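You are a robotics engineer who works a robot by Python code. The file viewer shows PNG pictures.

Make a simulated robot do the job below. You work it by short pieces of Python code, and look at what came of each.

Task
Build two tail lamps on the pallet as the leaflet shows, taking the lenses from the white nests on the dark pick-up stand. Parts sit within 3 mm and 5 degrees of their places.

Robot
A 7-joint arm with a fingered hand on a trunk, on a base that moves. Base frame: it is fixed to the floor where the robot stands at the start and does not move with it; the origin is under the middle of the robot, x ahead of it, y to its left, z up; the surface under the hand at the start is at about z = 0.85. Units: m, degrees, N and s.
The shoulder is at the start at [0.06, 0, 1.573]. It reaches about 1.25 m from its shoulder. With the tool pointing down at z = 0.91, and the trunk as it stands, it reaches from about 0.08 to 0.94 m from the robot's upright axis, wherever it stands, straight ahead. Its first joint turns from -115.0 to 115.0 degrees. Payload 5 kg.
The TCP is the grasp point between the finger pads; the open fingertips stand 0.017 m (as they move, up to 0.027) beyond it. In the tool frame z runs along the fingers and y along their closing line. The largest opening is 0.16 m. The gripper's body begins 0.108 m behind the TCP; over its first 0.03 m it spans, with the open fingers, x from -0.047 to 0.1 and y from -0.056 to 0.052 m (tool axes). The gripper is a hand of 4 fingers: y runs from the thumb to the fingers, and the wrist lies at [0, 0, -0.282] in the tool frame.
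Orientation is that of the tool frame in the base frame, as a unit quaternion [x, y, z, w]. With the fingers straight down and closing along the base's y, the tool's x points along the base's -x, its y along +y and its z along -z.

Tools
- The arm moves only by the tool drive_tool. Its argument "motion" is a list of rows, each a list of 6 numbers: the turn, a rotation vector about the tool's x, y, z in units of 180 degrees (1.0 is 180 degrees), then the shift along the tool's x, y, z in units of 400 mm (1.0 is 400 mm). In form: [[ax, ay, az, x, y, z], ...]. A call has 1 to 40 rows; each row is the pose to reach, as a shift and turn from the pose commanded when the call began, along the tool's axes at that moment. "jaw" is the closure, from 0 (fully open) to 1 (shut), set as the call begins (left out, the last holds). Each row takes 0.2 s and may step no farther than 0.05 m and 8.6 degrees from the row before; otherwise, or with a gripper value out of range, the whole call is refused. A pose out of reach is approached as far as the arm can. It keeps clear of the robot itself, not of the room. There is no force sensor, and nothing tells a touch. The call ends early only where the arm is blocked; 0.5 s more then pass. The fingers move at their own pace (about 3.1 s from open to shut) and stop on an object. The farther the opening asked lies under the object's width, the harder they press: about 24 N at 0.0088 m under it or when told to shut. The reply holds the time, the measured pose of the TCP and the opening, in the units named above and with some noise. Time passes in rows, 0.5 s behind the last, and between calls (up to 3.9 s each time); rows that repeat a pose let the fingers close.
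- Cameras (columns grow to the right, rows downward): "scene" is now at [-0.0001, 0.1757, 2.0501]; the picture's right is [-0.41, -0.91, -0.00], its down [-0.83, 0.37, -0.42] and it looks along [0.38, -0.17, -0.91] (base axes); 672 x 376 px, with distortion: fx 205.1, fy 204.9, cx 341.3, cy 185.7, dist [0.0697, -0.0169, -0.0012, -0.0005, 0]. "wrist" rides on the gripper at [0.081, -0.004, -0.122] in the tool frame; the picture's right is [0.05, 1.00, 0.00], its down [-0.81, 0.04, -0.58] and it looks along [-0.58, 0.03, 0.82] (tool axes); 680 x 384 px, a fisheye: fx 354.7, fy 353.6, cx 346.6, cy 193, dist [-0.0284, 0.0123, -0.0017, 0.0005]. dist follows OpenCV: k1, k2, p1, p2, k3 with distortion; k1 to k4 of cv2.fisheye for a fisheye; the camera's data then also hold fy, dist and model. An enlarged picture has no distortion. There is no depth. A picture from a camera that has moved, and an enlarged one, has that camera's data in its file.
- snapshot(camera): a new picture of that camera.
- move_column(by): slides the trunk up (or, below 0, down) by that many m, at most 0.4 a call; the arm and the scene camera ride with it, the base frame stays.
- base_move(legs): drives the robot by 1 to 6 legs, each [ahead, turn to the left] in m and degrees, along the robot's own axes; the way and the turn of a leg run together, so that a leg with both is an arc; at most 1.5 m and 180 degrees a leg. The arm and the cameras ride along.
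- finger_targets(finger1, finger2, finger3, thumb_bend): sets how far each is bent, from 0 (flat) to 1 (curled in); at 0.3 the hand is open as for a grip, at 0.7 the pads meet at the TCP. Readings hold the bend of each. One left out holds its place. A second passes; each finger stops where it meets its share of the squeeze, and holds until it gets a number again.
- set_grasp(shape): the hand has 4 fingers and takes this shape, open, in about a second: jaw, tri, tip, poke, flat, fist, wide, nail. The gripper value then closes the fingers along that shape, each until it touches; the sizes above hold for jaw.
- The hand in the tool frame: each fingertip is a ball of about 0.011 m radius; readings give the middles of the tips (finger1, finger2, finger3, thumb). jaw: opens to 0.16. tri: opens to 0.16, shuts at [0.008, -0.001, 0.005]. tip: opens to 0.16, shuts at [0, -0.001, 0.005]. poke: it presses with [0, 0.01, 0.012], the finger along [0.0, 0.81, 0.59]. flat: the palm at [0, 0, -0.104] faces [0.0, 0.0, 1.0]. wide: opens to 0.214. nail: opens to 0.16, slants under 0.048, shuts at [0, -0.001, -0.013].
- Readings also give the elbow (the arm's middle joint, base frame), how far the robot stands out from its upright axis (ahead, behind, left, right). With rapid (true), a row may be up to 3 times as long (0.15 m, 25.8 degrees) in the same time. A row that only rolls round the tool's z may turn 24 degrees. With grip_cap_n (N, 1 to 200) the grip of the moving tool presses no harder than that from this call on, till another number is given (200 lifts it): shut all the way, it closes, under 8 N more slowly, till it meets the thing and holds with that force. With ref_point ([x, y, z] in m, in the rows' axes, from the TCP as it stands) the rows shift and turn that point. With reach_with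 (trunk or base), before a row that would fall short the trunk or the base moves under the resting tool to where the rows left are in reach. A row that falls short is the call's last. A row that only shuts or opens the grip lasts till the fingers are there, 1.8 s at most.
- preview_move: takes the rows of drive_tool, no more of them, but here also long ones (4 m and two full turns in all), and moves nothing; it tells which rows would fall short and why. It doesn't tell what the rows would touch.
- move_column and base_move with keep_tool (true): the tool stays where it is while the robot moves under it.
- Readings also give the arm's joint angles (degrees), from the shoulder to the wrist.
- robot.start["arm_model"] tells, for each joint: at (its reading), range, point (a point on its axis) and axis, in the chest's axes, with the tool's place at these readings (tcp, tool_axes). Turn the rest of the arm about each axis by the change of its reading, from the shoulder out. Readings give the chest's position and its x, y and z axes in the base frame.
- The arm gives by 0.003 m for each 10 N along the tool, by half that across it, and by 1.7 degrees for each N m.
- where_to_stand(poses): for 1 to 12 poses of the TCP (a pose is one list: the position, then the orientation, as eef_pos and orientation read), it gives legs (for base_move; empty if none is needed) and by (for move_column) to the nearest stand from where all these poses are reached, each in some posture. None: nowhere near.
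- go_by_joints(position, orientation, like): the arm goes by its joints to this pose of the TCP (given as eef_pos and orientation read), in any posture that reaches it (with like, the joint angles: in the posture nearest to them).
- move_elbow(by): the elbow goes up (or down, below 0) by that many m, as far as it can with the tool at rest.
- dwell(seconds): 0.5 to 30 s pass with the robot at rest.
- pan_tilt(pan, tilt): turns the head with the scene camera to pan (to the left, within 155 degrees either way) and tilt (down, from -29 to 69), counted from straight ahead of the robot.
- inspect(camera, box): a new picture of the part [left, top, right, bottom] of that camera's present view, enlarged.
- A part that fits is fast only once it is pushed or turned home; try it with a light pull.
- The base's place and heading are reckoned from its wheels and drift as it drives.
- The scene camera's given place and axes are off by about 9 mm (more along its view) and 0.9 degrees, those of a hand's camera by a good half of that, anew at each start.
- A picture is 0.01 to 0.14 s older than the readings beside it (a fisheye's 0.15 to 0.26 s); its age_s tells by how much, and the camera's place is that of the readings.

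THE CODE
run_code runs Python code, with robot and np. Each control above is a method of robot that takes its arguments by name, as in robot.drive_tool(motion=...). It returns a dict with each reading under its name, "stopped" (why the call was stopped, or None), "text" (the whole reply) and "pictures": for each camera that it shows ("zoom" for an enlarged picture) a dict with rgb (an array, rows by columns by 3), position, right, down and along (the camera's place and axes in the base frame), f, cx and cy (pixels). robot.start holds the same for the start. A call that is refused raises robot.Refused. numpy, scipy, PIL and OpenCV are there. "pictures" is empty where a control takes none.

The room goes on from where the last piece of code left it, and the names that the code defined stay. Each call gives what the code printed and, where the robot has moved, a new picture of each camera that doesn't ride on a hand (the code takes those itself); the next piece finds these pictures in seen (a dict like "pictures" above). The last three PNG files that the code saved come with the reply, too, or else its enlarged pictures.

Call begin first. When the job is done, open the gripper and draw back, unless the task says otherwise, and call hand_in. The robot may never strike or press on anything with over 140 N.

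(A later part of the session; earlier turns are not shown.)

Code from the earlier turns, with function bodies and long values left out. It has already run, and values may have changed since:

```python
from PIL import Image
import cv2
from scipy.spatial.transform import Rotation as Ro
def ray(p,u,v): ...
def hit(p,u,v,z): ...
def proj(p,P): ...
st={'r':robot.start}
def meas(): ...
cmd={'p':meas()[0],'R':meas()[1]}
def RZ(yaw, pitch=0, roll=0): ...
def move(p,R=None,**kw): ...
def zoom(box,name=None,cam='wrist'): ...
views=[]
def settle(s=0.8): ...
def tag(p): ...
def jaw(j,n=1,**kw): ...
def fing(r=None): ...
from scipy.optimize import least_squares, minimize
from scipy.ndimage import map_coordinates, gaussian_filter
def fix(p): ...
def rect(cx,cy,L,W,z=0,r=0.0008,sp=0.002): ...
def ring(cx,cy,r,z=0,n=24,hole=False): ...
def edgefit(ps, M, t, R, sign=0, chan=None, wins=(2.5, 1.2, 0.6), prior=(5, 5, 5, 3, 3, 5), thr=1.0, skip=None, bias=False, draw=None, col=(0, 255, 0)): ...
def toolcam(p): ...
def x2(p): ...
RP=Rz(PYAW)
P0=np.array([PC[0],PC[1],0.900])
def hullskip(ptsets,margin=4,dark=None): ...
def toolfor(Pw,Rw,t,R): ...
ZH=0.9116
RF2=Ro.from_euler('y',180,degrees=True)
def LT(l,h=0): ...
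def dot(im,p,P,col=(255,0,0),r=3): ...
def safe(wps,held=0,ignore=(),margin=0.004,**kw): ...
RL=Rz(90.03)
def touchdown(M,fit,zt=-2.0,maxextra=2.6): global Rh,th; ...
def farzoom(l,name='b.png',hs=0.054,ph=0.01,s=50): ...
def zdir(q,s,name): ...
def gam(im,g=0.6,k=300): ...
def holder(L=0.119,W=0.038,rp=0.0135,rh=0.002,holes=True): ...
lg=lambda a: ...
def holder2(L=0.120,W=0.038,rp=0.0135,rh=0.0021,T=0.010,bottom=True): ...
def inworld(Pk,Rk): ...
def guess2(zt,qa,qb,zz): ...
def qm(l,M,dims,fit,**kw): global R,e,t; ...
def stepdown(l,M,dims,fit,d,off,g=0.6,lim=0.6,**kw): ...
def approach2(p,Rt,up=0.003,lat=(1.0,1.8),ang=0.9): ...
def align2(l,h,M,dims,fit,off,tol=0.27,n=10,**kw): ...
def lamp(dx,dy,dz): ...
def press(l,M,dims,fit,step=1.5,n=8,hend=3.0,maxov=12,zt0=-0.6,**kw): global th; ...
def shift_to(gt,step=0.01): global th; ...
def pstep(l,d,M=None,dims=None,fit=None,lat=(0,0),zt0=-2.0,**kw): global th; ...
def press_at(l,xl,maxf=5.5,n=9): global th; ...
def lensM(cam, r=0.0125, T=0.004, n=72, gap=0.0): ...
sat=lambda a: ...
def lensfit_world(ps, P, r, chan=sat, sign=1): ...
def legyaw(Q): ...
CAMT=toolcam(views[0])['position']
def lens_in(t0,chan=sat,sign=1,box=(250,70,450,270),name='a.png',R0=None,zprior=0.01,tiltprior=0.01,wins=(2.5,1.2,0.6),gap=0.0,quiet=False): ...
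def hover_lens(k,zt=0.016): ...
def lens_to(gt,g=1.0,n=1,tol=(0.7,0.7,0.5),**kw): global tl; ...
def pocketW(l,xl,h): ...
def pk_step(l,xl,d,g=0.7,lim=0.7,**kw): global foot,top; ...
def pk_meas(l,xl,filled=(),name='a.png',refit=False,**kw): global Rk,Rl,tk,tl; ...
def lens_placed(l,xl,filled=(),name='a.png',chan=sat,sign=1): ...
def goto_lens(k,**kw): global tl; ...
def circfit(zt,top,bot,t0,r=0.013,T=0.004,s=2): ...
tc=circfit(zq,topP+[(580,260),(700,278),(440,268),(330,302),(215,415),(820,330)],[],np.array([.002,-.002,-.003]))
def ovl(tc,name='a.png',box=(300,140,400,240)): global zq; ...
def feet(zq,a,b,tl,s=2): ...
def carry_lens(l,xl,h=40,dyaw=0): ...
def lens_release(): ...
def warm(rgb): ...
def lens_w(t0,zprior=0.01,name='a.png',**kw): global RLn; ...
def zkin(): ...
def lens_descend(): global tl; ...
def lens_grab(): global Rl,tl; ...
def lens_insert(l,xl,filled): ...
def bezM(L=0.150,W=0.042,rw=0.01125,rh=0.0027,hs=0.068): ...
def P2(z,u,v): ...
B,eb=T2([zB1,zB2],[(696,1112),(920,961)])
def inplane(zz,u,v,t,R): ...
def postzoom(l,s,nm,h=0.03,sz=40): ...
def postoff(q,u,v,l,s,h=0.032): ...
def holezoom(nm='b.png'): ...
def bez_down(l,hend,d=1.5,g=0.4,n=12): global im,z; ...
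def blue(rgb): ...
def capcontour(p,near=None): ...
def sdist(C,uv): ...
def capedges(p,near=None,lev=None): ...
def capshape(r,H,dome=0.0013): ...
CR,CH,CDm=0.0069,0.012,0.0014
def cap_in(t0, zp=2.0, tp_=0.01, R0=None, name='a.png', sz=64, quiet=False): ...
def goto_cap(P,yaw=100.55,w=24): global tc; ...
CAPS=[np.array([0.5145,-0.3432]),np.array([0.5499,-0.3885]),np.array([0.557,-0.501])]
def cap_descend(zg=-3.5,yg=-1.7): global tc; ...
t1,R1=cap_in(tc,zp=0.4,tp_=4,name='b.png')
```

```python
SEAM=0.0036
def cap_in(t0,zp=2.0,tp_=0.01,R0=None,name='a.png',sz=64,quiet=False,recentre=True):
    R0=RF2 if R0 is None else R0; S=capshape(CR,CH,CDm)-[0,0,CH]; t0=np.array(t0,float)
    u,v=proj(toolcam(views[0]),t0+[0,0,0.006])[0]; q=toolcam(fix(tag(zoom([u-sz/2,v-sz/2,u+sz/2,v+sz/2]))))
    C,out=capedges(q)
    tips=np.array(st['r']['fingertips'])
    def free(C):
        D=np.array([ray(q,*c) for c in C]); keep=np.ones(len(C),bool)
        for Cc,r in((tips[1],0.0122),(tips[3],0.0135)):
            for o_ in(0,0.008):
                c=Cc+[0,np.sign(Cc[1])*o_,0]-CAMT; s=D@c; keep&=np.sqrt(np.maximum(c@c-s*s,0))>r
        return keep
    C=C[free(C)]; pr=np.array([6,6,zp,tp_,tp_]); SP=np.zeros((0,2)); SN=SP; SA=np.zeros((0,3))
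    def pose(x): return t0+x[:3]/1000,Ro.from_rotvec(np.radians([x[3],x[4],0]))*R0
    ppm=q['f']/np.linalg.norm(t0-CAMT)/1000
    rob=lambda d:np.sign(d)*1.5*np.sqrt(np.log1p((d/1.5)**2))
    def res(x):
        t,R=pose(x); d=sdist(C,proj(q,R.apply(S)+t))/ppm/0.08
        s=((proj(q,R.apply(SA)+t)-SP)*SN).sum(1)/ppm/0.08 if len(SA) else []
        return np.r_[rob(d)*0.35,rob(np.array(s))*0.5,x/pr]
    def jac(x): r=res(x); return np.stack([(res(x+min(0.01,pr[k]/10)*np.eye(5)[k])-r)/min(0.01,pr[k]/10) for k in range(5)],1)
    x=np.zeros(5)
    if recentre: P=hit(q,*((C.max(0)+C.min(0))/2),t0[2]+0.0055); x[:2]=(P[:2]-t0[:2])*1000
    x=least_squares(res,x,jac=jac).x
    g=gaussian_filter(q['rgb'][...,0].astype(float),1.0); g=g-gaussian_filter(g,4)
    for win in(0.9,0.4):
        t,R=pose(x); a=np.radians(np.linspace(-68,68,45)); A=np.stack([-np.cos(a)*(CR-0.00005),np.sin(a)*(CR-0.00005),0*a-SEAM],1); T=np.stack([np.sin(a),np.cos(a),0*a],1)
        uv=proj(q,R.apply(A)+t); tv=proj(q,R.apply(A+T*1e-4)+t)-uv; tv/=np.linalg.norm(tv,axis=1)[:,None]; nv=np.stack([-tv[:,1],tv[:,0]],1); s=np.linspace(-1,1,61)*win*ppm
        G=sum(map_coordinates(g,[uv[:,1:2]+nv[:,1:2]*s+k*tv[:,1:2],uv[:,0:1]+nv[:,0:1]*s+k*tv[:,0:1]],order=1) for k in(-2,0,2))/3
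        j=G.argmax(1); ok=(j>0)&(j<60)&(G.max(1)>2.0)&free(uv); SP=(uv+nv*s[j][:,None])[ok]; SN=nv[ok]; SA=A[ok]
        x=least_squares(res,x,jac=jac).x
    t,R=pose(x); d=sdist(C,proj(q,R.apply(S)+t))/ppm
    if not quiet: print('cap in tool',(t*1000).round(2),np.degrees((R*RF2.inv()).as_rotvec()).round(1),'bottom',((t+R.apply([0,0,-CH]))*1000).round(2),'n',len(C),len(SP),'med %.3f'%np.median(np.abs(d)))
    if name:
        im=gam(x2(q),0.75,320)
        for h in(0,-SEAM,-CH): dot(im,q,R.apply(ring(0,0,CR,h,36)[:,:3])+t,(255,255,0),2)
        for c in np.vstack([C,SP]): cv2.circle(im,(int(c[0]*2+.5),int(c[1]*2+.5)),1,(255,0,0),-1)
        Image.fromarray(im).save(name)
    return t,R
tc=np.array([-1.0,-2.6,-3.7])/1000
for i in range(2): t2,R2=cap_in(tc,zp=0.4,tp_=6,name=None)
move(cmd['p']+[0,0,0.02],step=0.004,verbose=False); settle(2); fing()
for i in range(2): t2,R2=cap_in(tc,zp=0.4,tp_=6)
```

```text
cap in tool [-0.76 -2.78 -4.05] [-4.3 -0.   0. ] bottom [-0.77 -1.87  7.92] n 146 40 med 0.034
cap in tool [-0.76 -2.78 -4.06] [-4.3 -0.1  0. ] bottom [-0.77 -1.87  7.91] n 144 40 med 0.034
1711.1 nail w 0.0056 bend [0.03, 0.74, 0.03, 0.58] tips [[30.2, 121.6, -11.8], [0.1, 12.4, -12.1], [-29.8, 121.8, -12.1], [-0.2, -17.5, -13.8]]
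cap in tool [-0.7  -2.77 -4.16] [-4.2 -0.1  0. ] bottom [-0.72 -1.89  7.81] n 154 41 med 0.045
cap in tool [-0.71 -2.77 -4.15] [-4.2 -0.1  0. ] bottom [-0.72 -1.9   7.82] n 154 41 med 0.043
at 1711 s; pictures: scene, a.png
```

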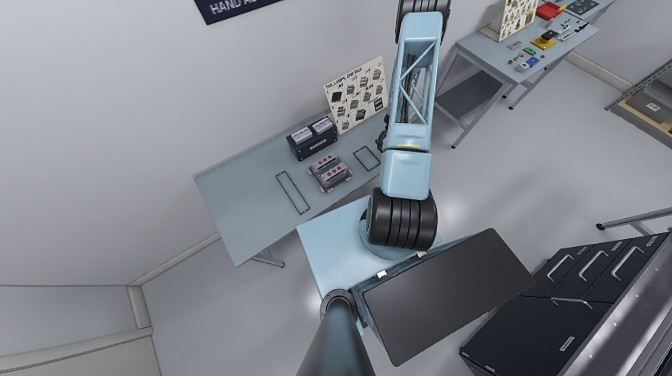

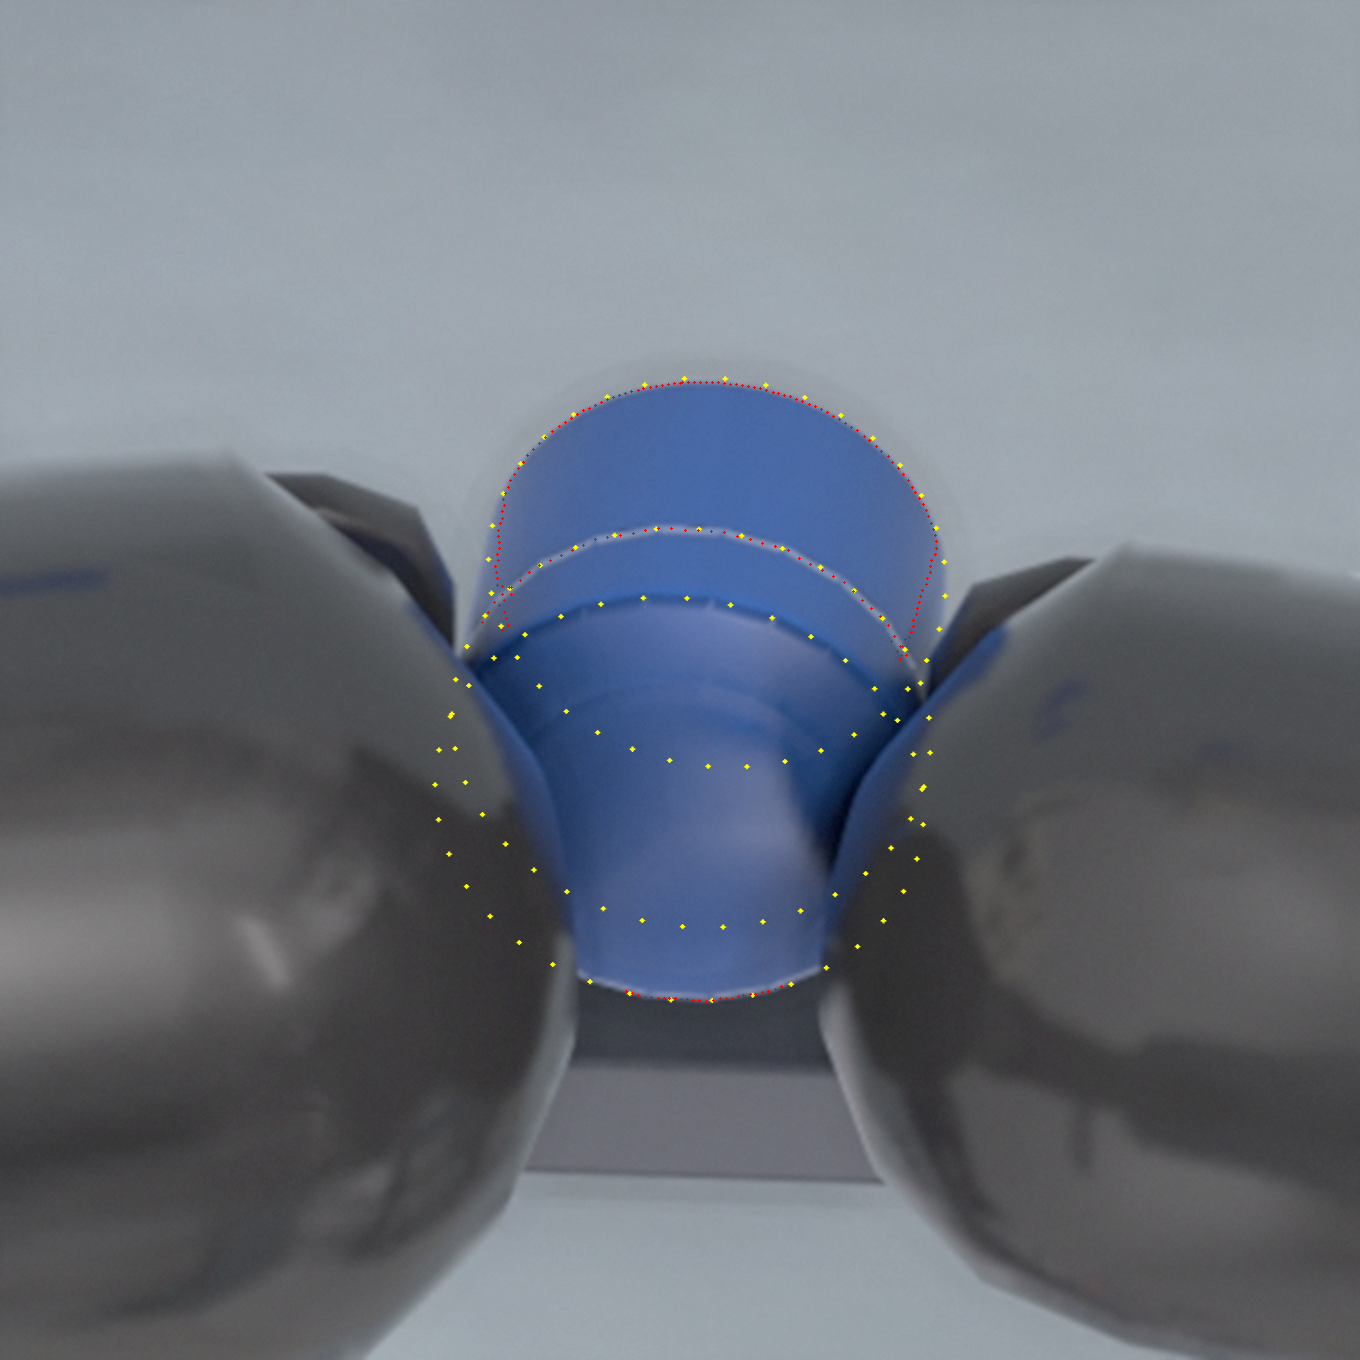

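```python
tc=np.array([-0.75,-2.78,-4.0])/1000; Rc=Ro.from_rotvec(np.radians([-4.2,0,0]))*RF2
def arcs(L,W,r,n=6):
    out=[]
    for k,(sx,sy) in enumerate(((1,1),(-1,1),(-1,-1),(1,-1))):
        a=np.radians(90*k+np.linspace(12,78,n)); out.append(np.stack([sx*(L/2-r)+r*np.cos(a),sy*(W/2-r)+r*np.sin(a),0*a,-np.sin(a),np.cos(a),0*a],1))
    return np.vstack(out)
MZ2=np.vstack([rect(0,0,0.150,0.0398,0,0.007)]+[ring(x,0,0.01125,0,36,True) for x in(-0.032,0,0.032)]+[arcs(0.150,0.0398,0.006)])
POFF={'far':np.array([0.35,-0.8]),'near':np.array([0.35,0.1])}
def bezW(l): return RP.apply(LT(l,25)+RL.apply(np.r_[POFF[l],0]/1000))+P0
KOFF=np.array([2.3,0.0,-1.0])
def fingerskip(P,grow=0.001):
    tips=np.array(st['r']['fingertips']); d=P-CAMT; d=d/np.linalg.norm(d,axis=1)[:,None]; out=np.zeros(len(P),bool)
    for C,r in((tips[1],0.0125),(tips[3],0.014)):
        for o in(0,0.008,0.016,0.024,0.032):
            c=C+[0,np.sign(C[1])*o,-o*0.25]-CAMT; s=d@c; out|=np.sqrt(np.maximum(c@c-s*s,0))<r+grow+o*0.08
    return out
def post_meas(l,s,name='a.png',box=None,prev=False,caps=()):
    global tz,Rzb,eb,et
    box=box or ((200,0,500,300) if s>0 else (220,90,480,350))
    zz=fix(tag(zoom(box))); im=x2(zz); zt=toolcam(zz)
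    R0_=zz['tR'].inv()*RP*RL
    if prev: t0=cmd['R'].inv().apply(bezseen-cmd['p'])
    else: t0=zz['tR'].inv().apply(bezW(l)-zz['tp'])
    hl=Rc.apply(capshape(CR+0.0005,CH)-[0,0,CH])+tc
    def sk(p,uv,P):
        sets=[hl]+[R0_.apply(np.vstack([ring(x*0.068,0,0.0085 if x in caps else 0.004,h)[:,:3] for h in(0,0.016 if x in caps else 0.008)]))+t0 for x in(-1,1)]
        return hullskip(sets,4)(p,uv,P)|fingerskip(P)
    tz,Rzb,info=edgefit([zt],MZ2,t0,R0_,0,wins=(1.6,1,0.6) if prev else (3.5,2,1,0.6),prior=(3,3,1.2,.15,.15,.5),skip=sk,draw=[im],thr=0.5)
    globals()['bezseen']=cmd['p']+cmd['R'].apply(tz)
    eb=Rzb.inv().apply(tc+Rc.apply([0,0,-CH])-tz)*1000-[s*68,0,-25]; et=Rzb.inv().apply(tc-tz)*1000-[s*68,0,-25]
    dot(im,zt,Rzb.apply(np.vstack([ring(s*0.068,0,0.0014,0.0073,12)[:,:3],ring(s*0.068,0,0.0027,0,16)[:,:3]]))+tz,(255,0,0),1)
    if name: Image.fromarray(im).save(name)
    print('bottom',eb.round(2),'top',et.round(2),info['n'],info['inl'],info['med'],'cmd h %.1f'%((cmd['p'][2]-ZH)*1000),(np.array(st['r']['fingertips'])[[1,3],1:]*1000).round(1).tolist())
def carry_cap(l,s,hb=44,g=0.85):
    Rv=Ro.from_rotvec((Rc*RF2.inv()).as_rotvec()*g)*RF2
    p,Rt=toolfor(bezW(l)+lamp(s*68,0,hb-25+12),RP*RL,tc,Rv); p=p+lamp(-2.5,0,1)
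    move([cmd['p'][0],cmd['p'][1],max(0.99,cmd['p'][2])],step=0.012,verbose=False)
    safe([([p[0],p[1],0.99],Rt)],step=0.015,astep=2); fing()
    move(p,step=0.008,verbose=False); settle(0.8); fing()
carry_cap('far',1)
t2,R2=cap_in(tc,zp=0.4,tp_=6,name='b.png')
post_meas('far',1)
```

```text
1719.5 nail w 0.0056 bend [0.04, 0.74, 0.03, 0.58] tips [[30.2, 121.6, -11.8], [0.1, 12.4, -12.1], [-29.8, 121.8, -12.1], [-0.2, -17.5, -13.8]]
1721.6 nail w 0.0056 bend [0.04, 0.74, 0.03, 0.58] tips [[30.2, 121.6, -11.8], [0.1, 12.4, -12.1], [-29.8, 121.8, -12.1], [-0.2, -17.5, -13.8]]
cap in tool [-0.69 -2.82 -4.12] [-3.8  0.   0. ] bottom [-0.68 -2.01  7.86] n 153 40 med 0.027
bottom [ 1.61 -0.71 44.28] top [ 1.62 -0.82 56.28] 146 96 0.104 cmd h 52.8 [[12.4, -12.1], [-17.5, -13.8]]
at 1722 s; pictures: scene, b.png, a.png
```

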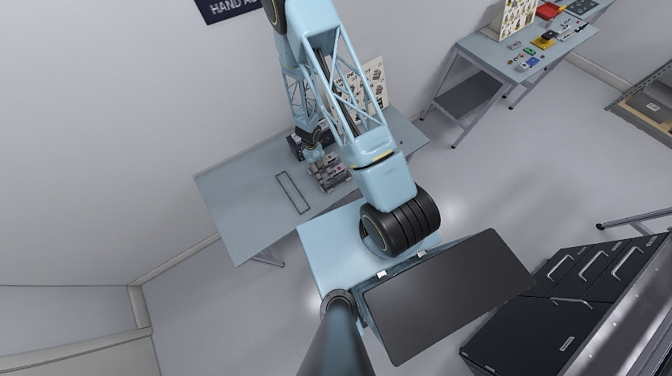

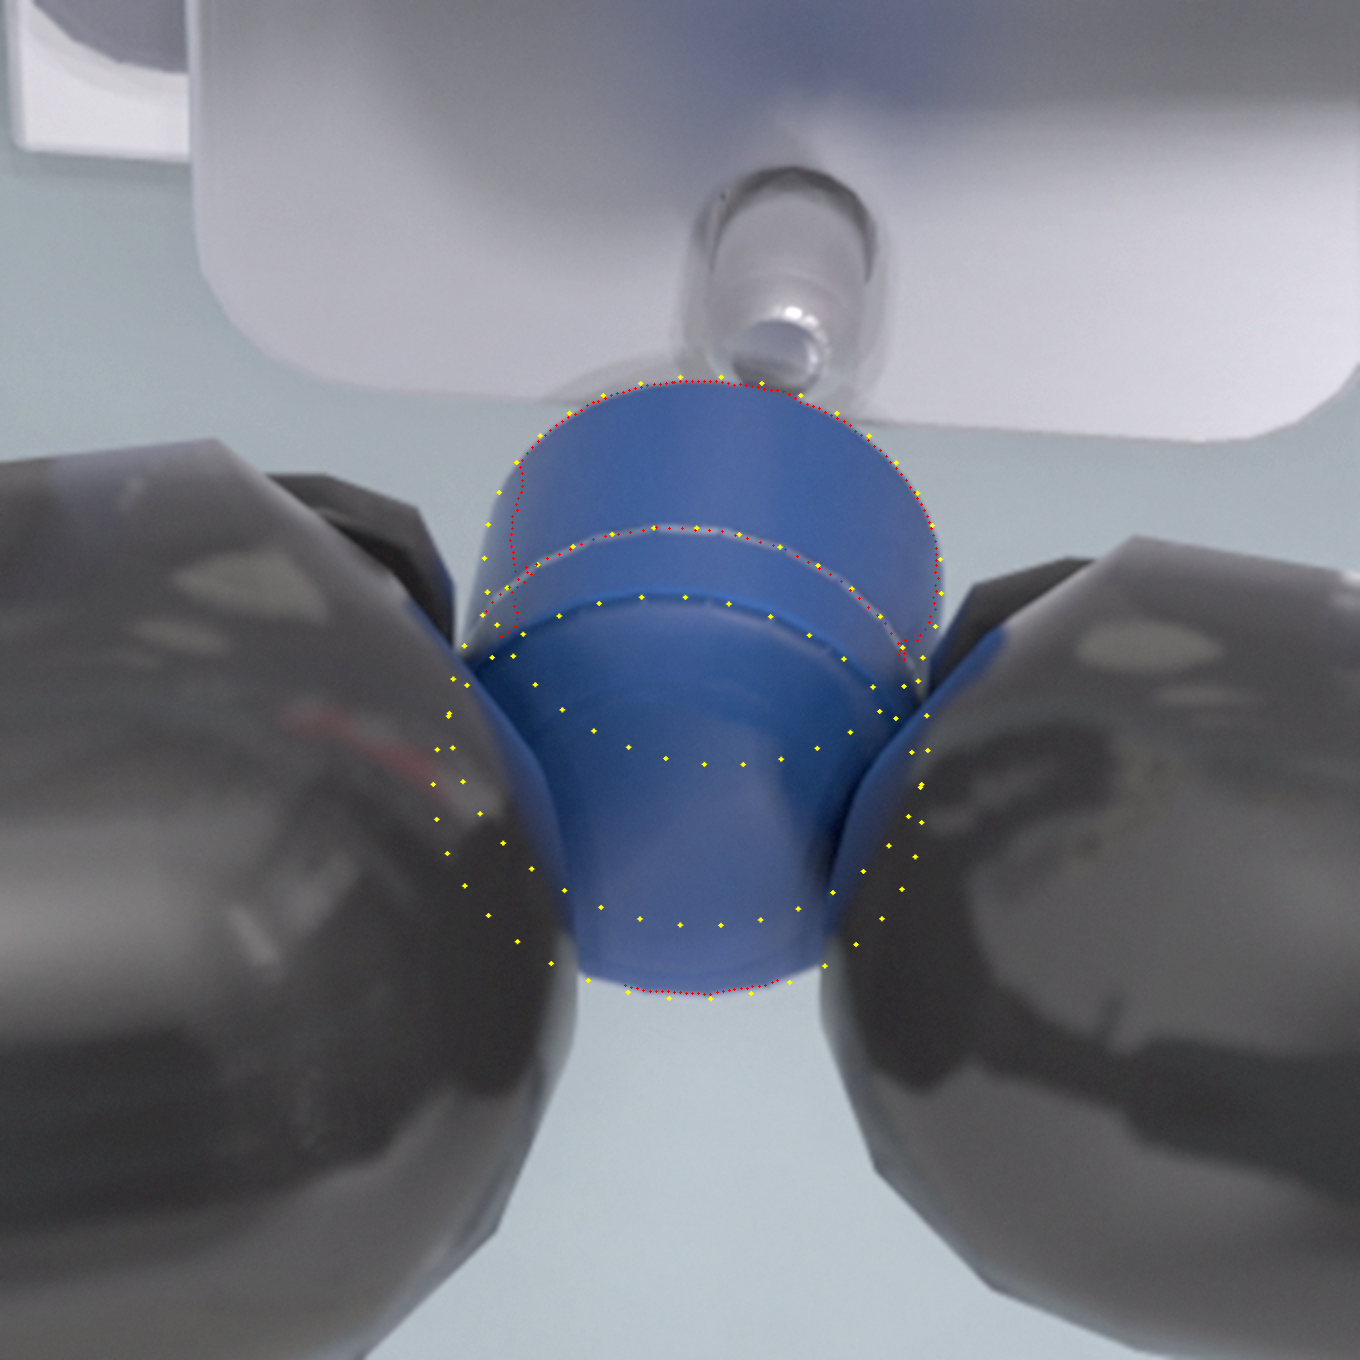

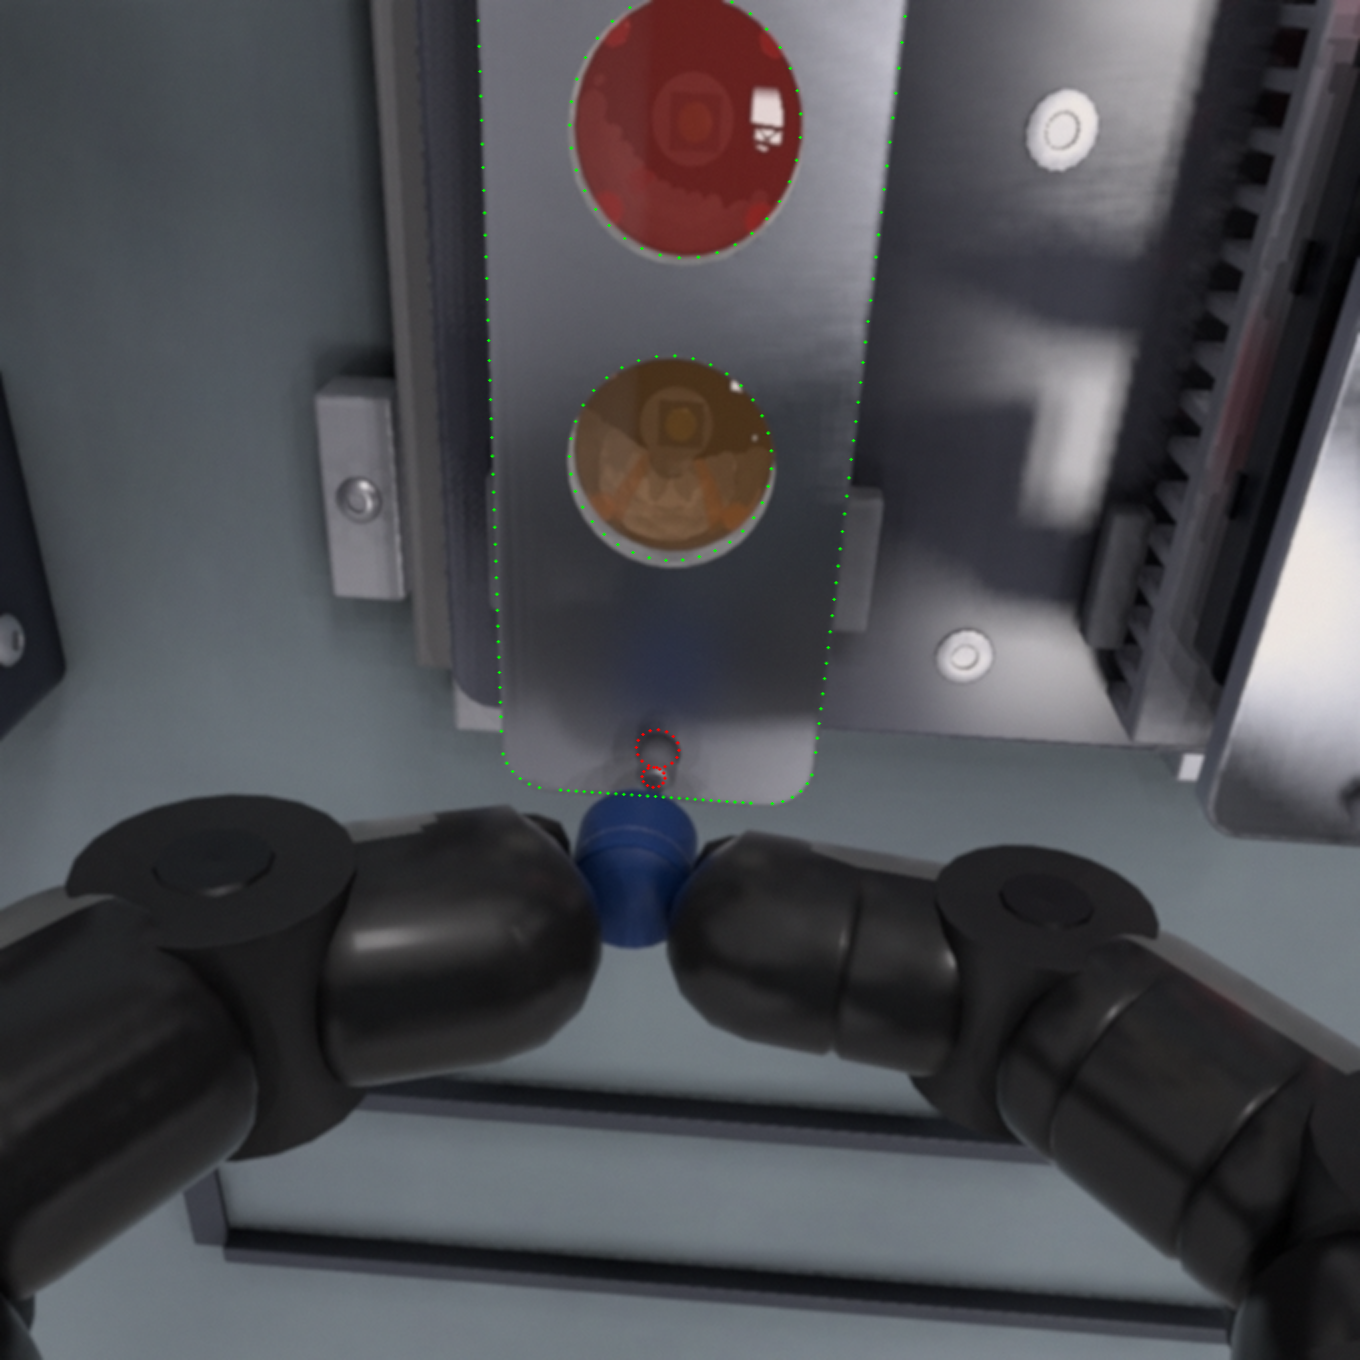

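```python
OUTL=np.vstack([rect(0,0,0.150,0.0398,0,0.007),arcs(0.150,0.0398,0.006)])
def apert(cam,xs):
    out=[]
    for x in xs:
        d=np.array([x,0])-cam[:2]; D=np.linalg.norm(d); d/=D; a=ring(x,0,0.0112,0,48,True); b=ring(x,0,0.0112,-0.005,48,True)
        c=(a[:,:2]-[x,0])@d/0.0112; k=-min(1,0.0112/D)
        out+=[a[c<k-0.15],b[c>k+0.15]] if D>0.0115 else [b]
    return np.vstack(out)
def satpic(p):
    f=p['rgb'].astype(float); s=np.clip((f[...,0]-f[...,2])/(f[...,0]+f[...,2]+10)*400,-30,110)+60; q=dict(p); q['rgb']=np.repeat(s[...,None],3,2).astype(np.uint8); q['sat']=True; return q
def post_meas(l,s,name='a.png',box=None,prev=False,caps=(),zp=1.2):
    global tz,Rzb,eb,et,bezseen
    box=box or ((200,0,500,300) if s>0 else (220,90,480,350))
    zz=fix(tag(zoom(box))); im=x2(zz); zt=toolcam(zz)
    R0_=zz['tR'].inv()*RP*RL
    t0=cmd['R'].inv().apply(bezseen-cmd['p']) if prev else zz['tR'].inv().apply(bezW(l)-zz['tp'])
    cam=R0_.inv().apply(CAMT-t0); AP=apert(cam,(-0.032,0,0.032) if l=='far' else (-0.032,0.032))
    O=OUTL.copy()
    if s<0: O[(O[:,0]<-0.0735),2]=-0.005; O=O[(O[:,0]<-0.0735)|(O[:,0]>-0.069)]
    M=np.vstack([O,AP]); isap=np.arange(len(M))>=len(O); sg=np.where(isap,-1,0)
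    hl=Rc.apply(capshape(CR+0.0005,CH)-[0,0,CH])+tc
    def sk(p,uv,P):
        sets=[hl]+[R0_.apply(np.vstack([ring(x*0.068,0,0.0085 if x in caps else 0.004,h)[:,:3] for h in(0,0.016 if x in caps else 0.008)]))+t0 for x in(-1,1)]
        return hullskip(sets,4)(p,uv,P)|fingerskip(P)|(isap!=bool(p.get('sat')))
    tz,Rzb,info=edgefit([zt,satpic(zt)],M,t0,R0_,sg,wins=(1.6,1,0.6) if prev else (3.5,2,1,0.6),prior=(3,3,zp,.15,.15,.5),skip=sk,draw=[im,im],thr=0.5)
    bezseen=cmd['p']+cmd['R'].apply(tz)
    eb=Rzb.inv().apply(tc+Rc.apply([0,0,-CH])-tz)*1000-[s*68,0,-25]; et=Rzb.inv().apply(tc-tz)*1000-[s*68,0,-25]
    dot(im,zt,Rzb.apply(np.vstack([ring(s*0.068,0,0.0014,0.0073,12)[:,:3],ring(s*0.068,0,0.0027,0,16)[:,:3]]))+tz,(255,0,0),1)
    if name: Image.fromarray(im).save(name)
    print('bottom',eb.round(2),'top',et.round(2),info['n'],info['inl'],info['med'],'cmd h %.1f'%((cmd['p'][2]-ZH)*1000),(np.array(st['r']['fingertips'])[[1,3],1:]*1000).round(1).tolist())
def capzoom(s,name='b.png',sz=56):
    u,v=proj(toolcam(views[0]),tc+[0,0,0.014])[0]; q=toolcam(fix(tag(zoom([u-sz/2,v-sz/2,u+sz/2,v+sz/2])))); im=gam(x2(q),0.75,320)
    dot(im,q,Rzb.apply(np.vstack([ring(s*0.068,0,0.0014,0.0073,12)[:,:3],ring(s*0.068,0,0.00272,0,24)[:,:3]]))+tz,(255,0,0),2)
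    for h in(0,-SEAM,-CH): dot(im,q,Rc.apply(ring(0,0,CR,h,36)[:,:3])+tc,(255,255,0),2)
    Image.fromarray(im).save(name)
tc=np.array([-0.73,-2.8,-4.05])/1000; Rc=Ro.from_rotvec(np.radians([-4.1,0,0]))*RF2
post_meas('far',1); capzoom(1)
```

```text
bottom [ 1.22 -0.93 44.61] top [ 1.17 -1.07 56.61] 172 103 0.138 cmd h 52.8 [[12.4, -12.1], [-17.5, -13.8]]
at 1722 s; pictures: a.png, b.png
```

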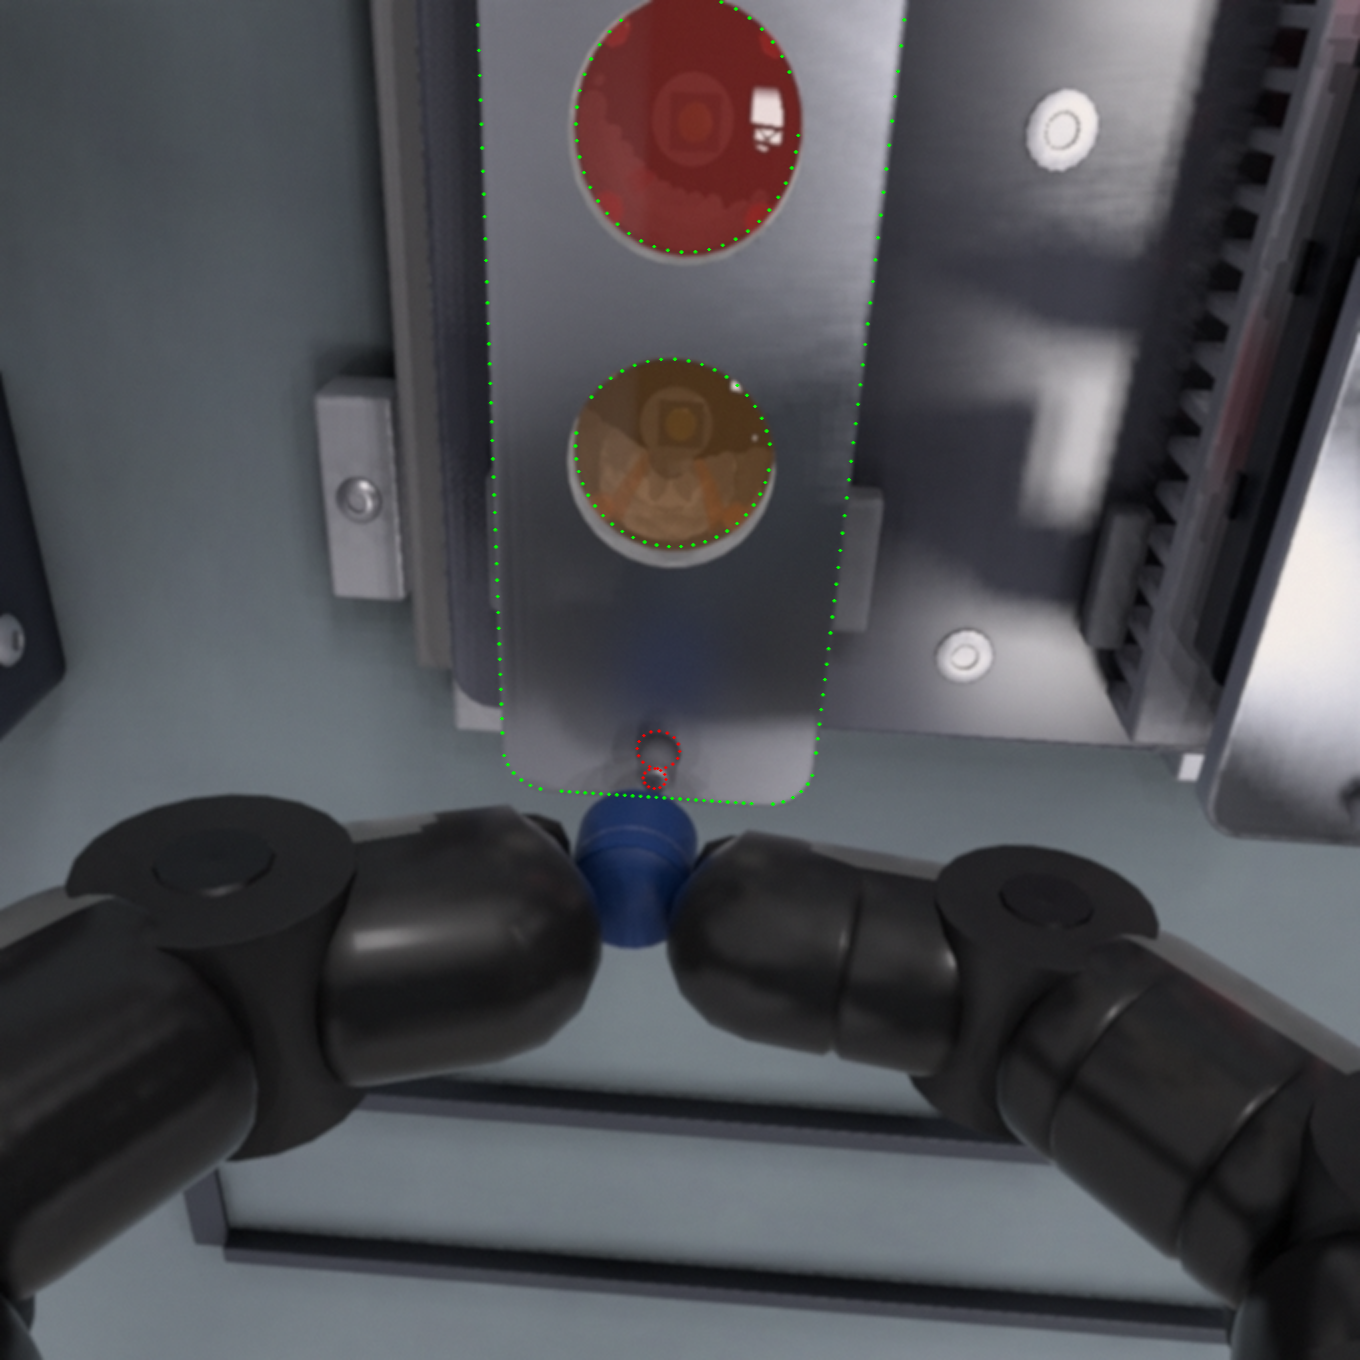

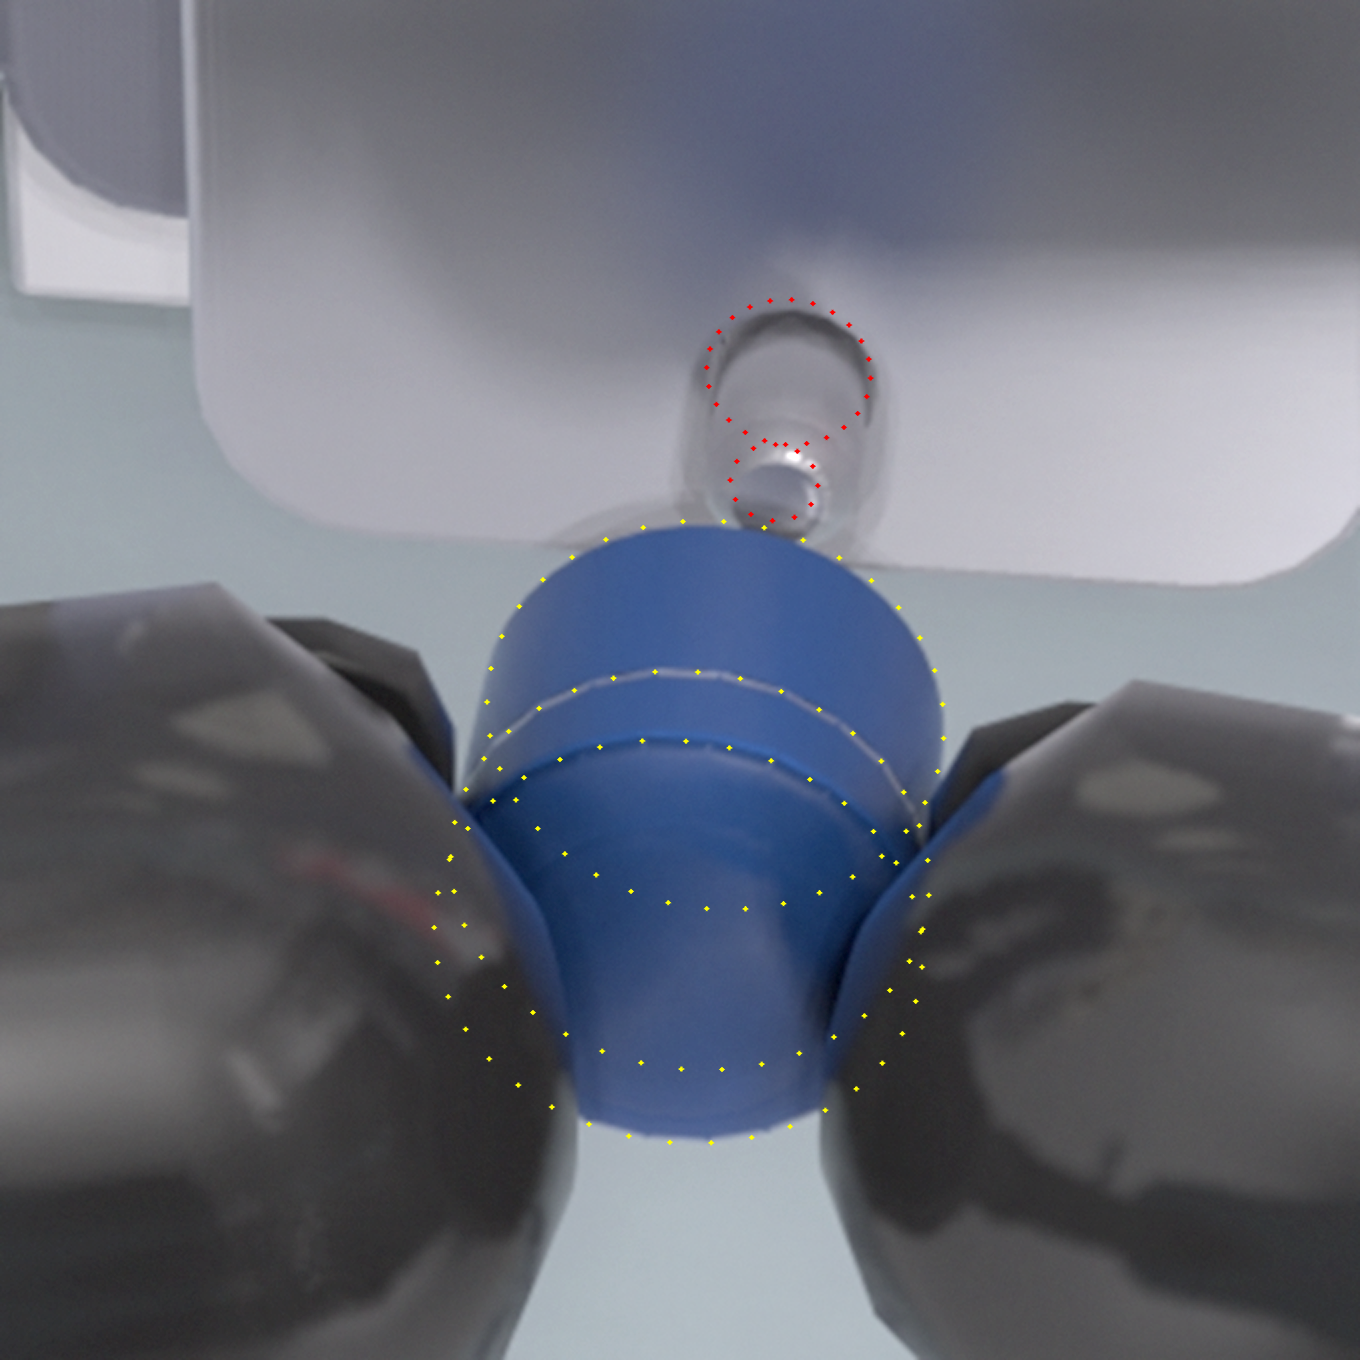

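```python
def cap_step(l,s,d,g=0.7,lim=0.7,off=(0,0),**kw):
    c=np.clip(-(eb[:2]-off)*g,-lim,lim)
    move(cmd['p']+lamp(c[0],c[1],-d),step=0.003,verbose=False); settle(0.5); post_meas(l,s,prev=True,**kw)
cap_step('far',1,6,g=0.9,lim=2,name=None)
cap_step('far',1,max(1.5,eb[2]-35.2),g=0.6,name=None)
capzoom(1)
```

```text
bottom [-1.21  0.04 37.63] top [-1.15 -0.09 49.63] 163 107 0.107 cmd h 46.8 [[12.4, -12.1], [-17.5, -13.8]]
bottom [ 0.66  0.29 34.97] top [ 0.72  0.16 46.97] 151 105 0.104 cmd h 44.4 [[12.4, -12.1], [-17.5, -13.8]]
at 1724 s; pictures: scene, b.png
```

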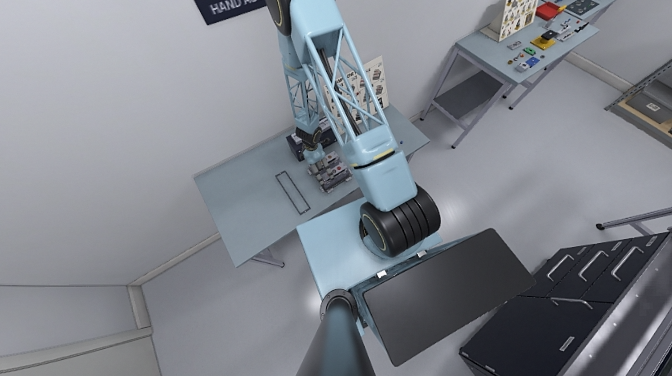

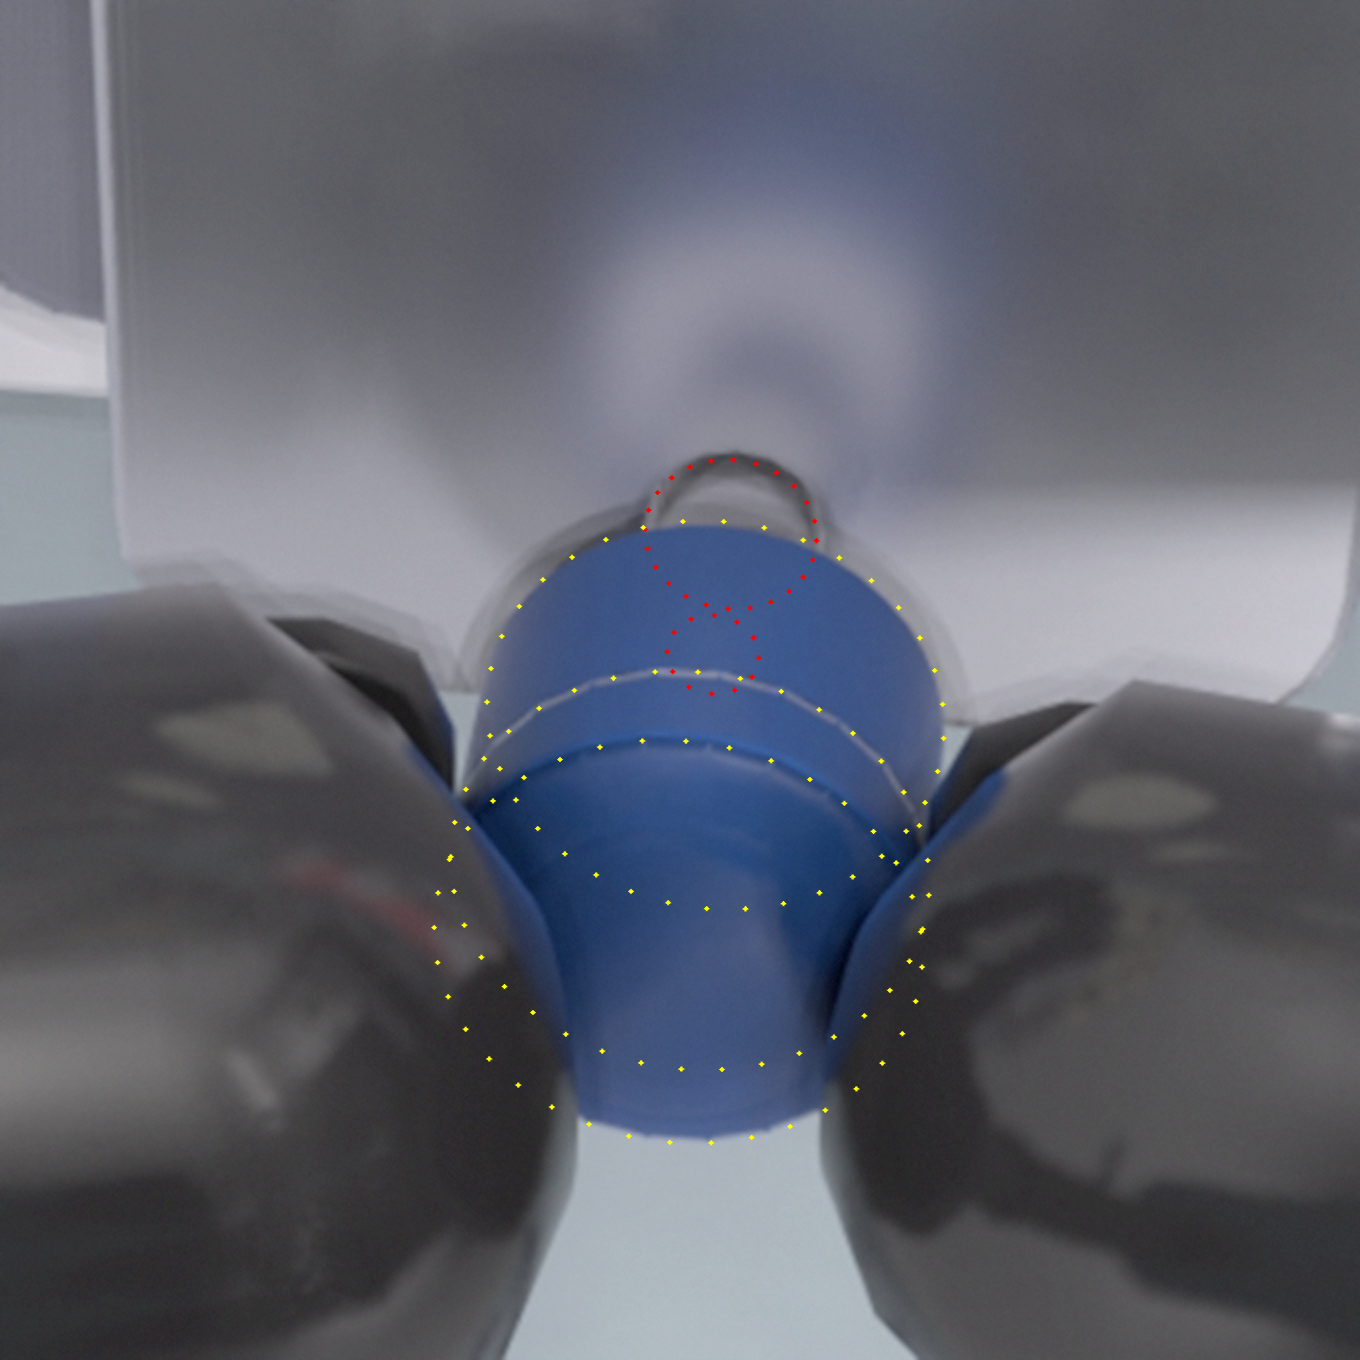

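```python
def cap_down(l,s,hend,d=1.5,n=8,**kw):
    global tcn,Rcn
    for i in range(n):
        if eb[2]<hend: break
        cap_step(l,s,d,g=0.35 if eb[2]>31.5 else 0.15,name=None,**kw)
        tcn,Rcn=cap_in(tc,zp=0.3,tp_=6,R0=Rc,name=None,recentre=False)
        if np.linalg.norm(tcn-tc)>0.0006 or np.degrees((Rcn*Rc.inv()).magnitude())>2.5: print('moved in pinch'); break
cap_down('far',1,26.0); capzoom(1)
```

```text
bottom [-0.39 -0.02 33.79] top [-0.31 -0.15 45.79] 153 108 0.109 cmd h 42.9 [[12.4, -12.1], [-17.5, -13.8]]
cap in tool [-0.67 -2.82 -4.14] [-3.9  0.1  0. ] bottom [-0.65 -2.01  7.83] n 157 40 med 0.035
bottom [ 0.21  0.16 32.28] top [ 0.26  0.03 44.28] 156 114 0.101 cmd h 41.4 [[12.4, -12.1], [-17.5, -13.8]]
cap in tool [-0.67 -2.82 -4.14] [-3.9  0.   0. ] bottom [-0.66 -2.    7.83] n 157 40 med 0.039
bottom [ 0.35 -0.04 30.12] top [ 0.4  -0.19 42.12] 153 113 0.092 cmd h 39.9 [[12.4, -12.1], [-17.5, -13.8]]
cap in tool [-0.68 -2.82 -4.13] [-3.9 -0.  -0. ] bottom [-0.68 -2.    7.84] n 155 40 med 0.038
bottom [-0.36  0.42 28.78] top [-0.3   0.31 40.78] 153 113 0.097 cmd h 38.4 [[12.9, -10.4], [-16.5, -13.9]]
cap in tool [-0.46 -2.06 -4.05] [ 0.6 -2.7 -0.1] bottom [-1.03 -2.18  7.94] n 143 37 med 0.033
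moved in pinch
at 1728 s; pictures: scene, b.png
```

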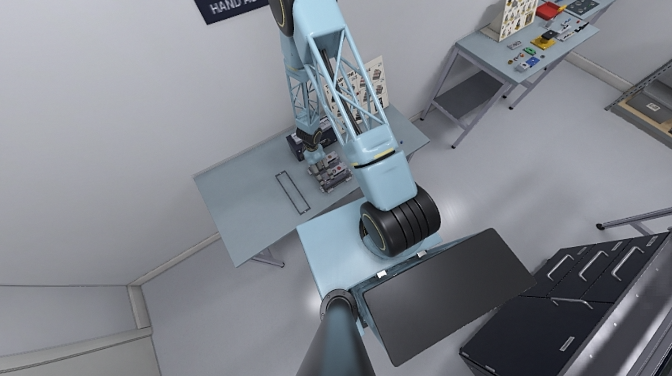

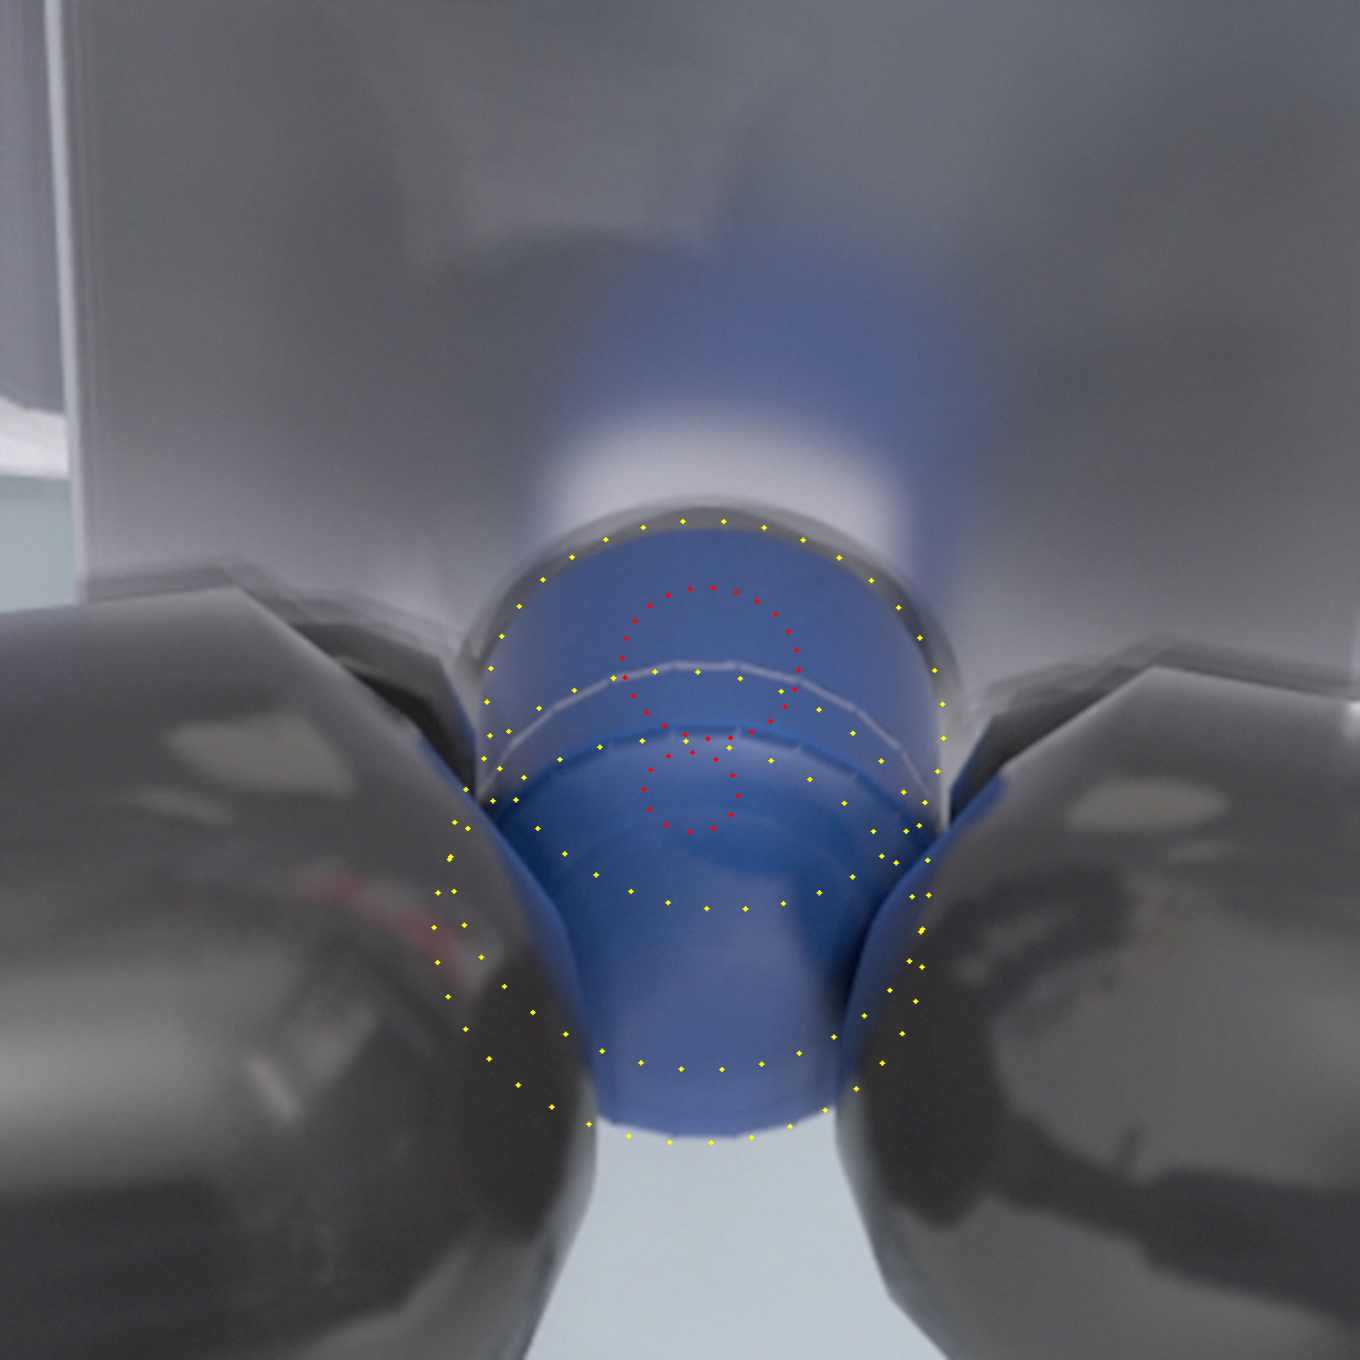

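```python
tc,Rc=cap_in(tcn,zp=0.3,tp_=6,R0=Rcn,name='c.png',recentre=False)
post_meas('far',1,prev=True,name='a.png'); capzoom(1); fing()
```

```text
cap in tool [-0.46 -2.05 -4.04] [ 0.7 -2.7 -0.1] bottom [-1.02 -2.19  7.94] n 144 37 med 0.030
bottom [-0.07  0.17 28.75] top [-0.55  1.05 40.71] 154 111 0.096 cmd h 38.4 [[12.9, -10.4], [-16.5, -13.9]]
1728.5 nail w 0.0052 bend [0.04, 0.74, 0.04, 0.59] tips [[30.1, 121.0, -11.4], [0.3, 12.9, -10.4], [-30.5, 121.5, -11.5], [0.3, -16.5, -13.9]]
at 1728 s; pictures: c.png, a.png, b.png
```

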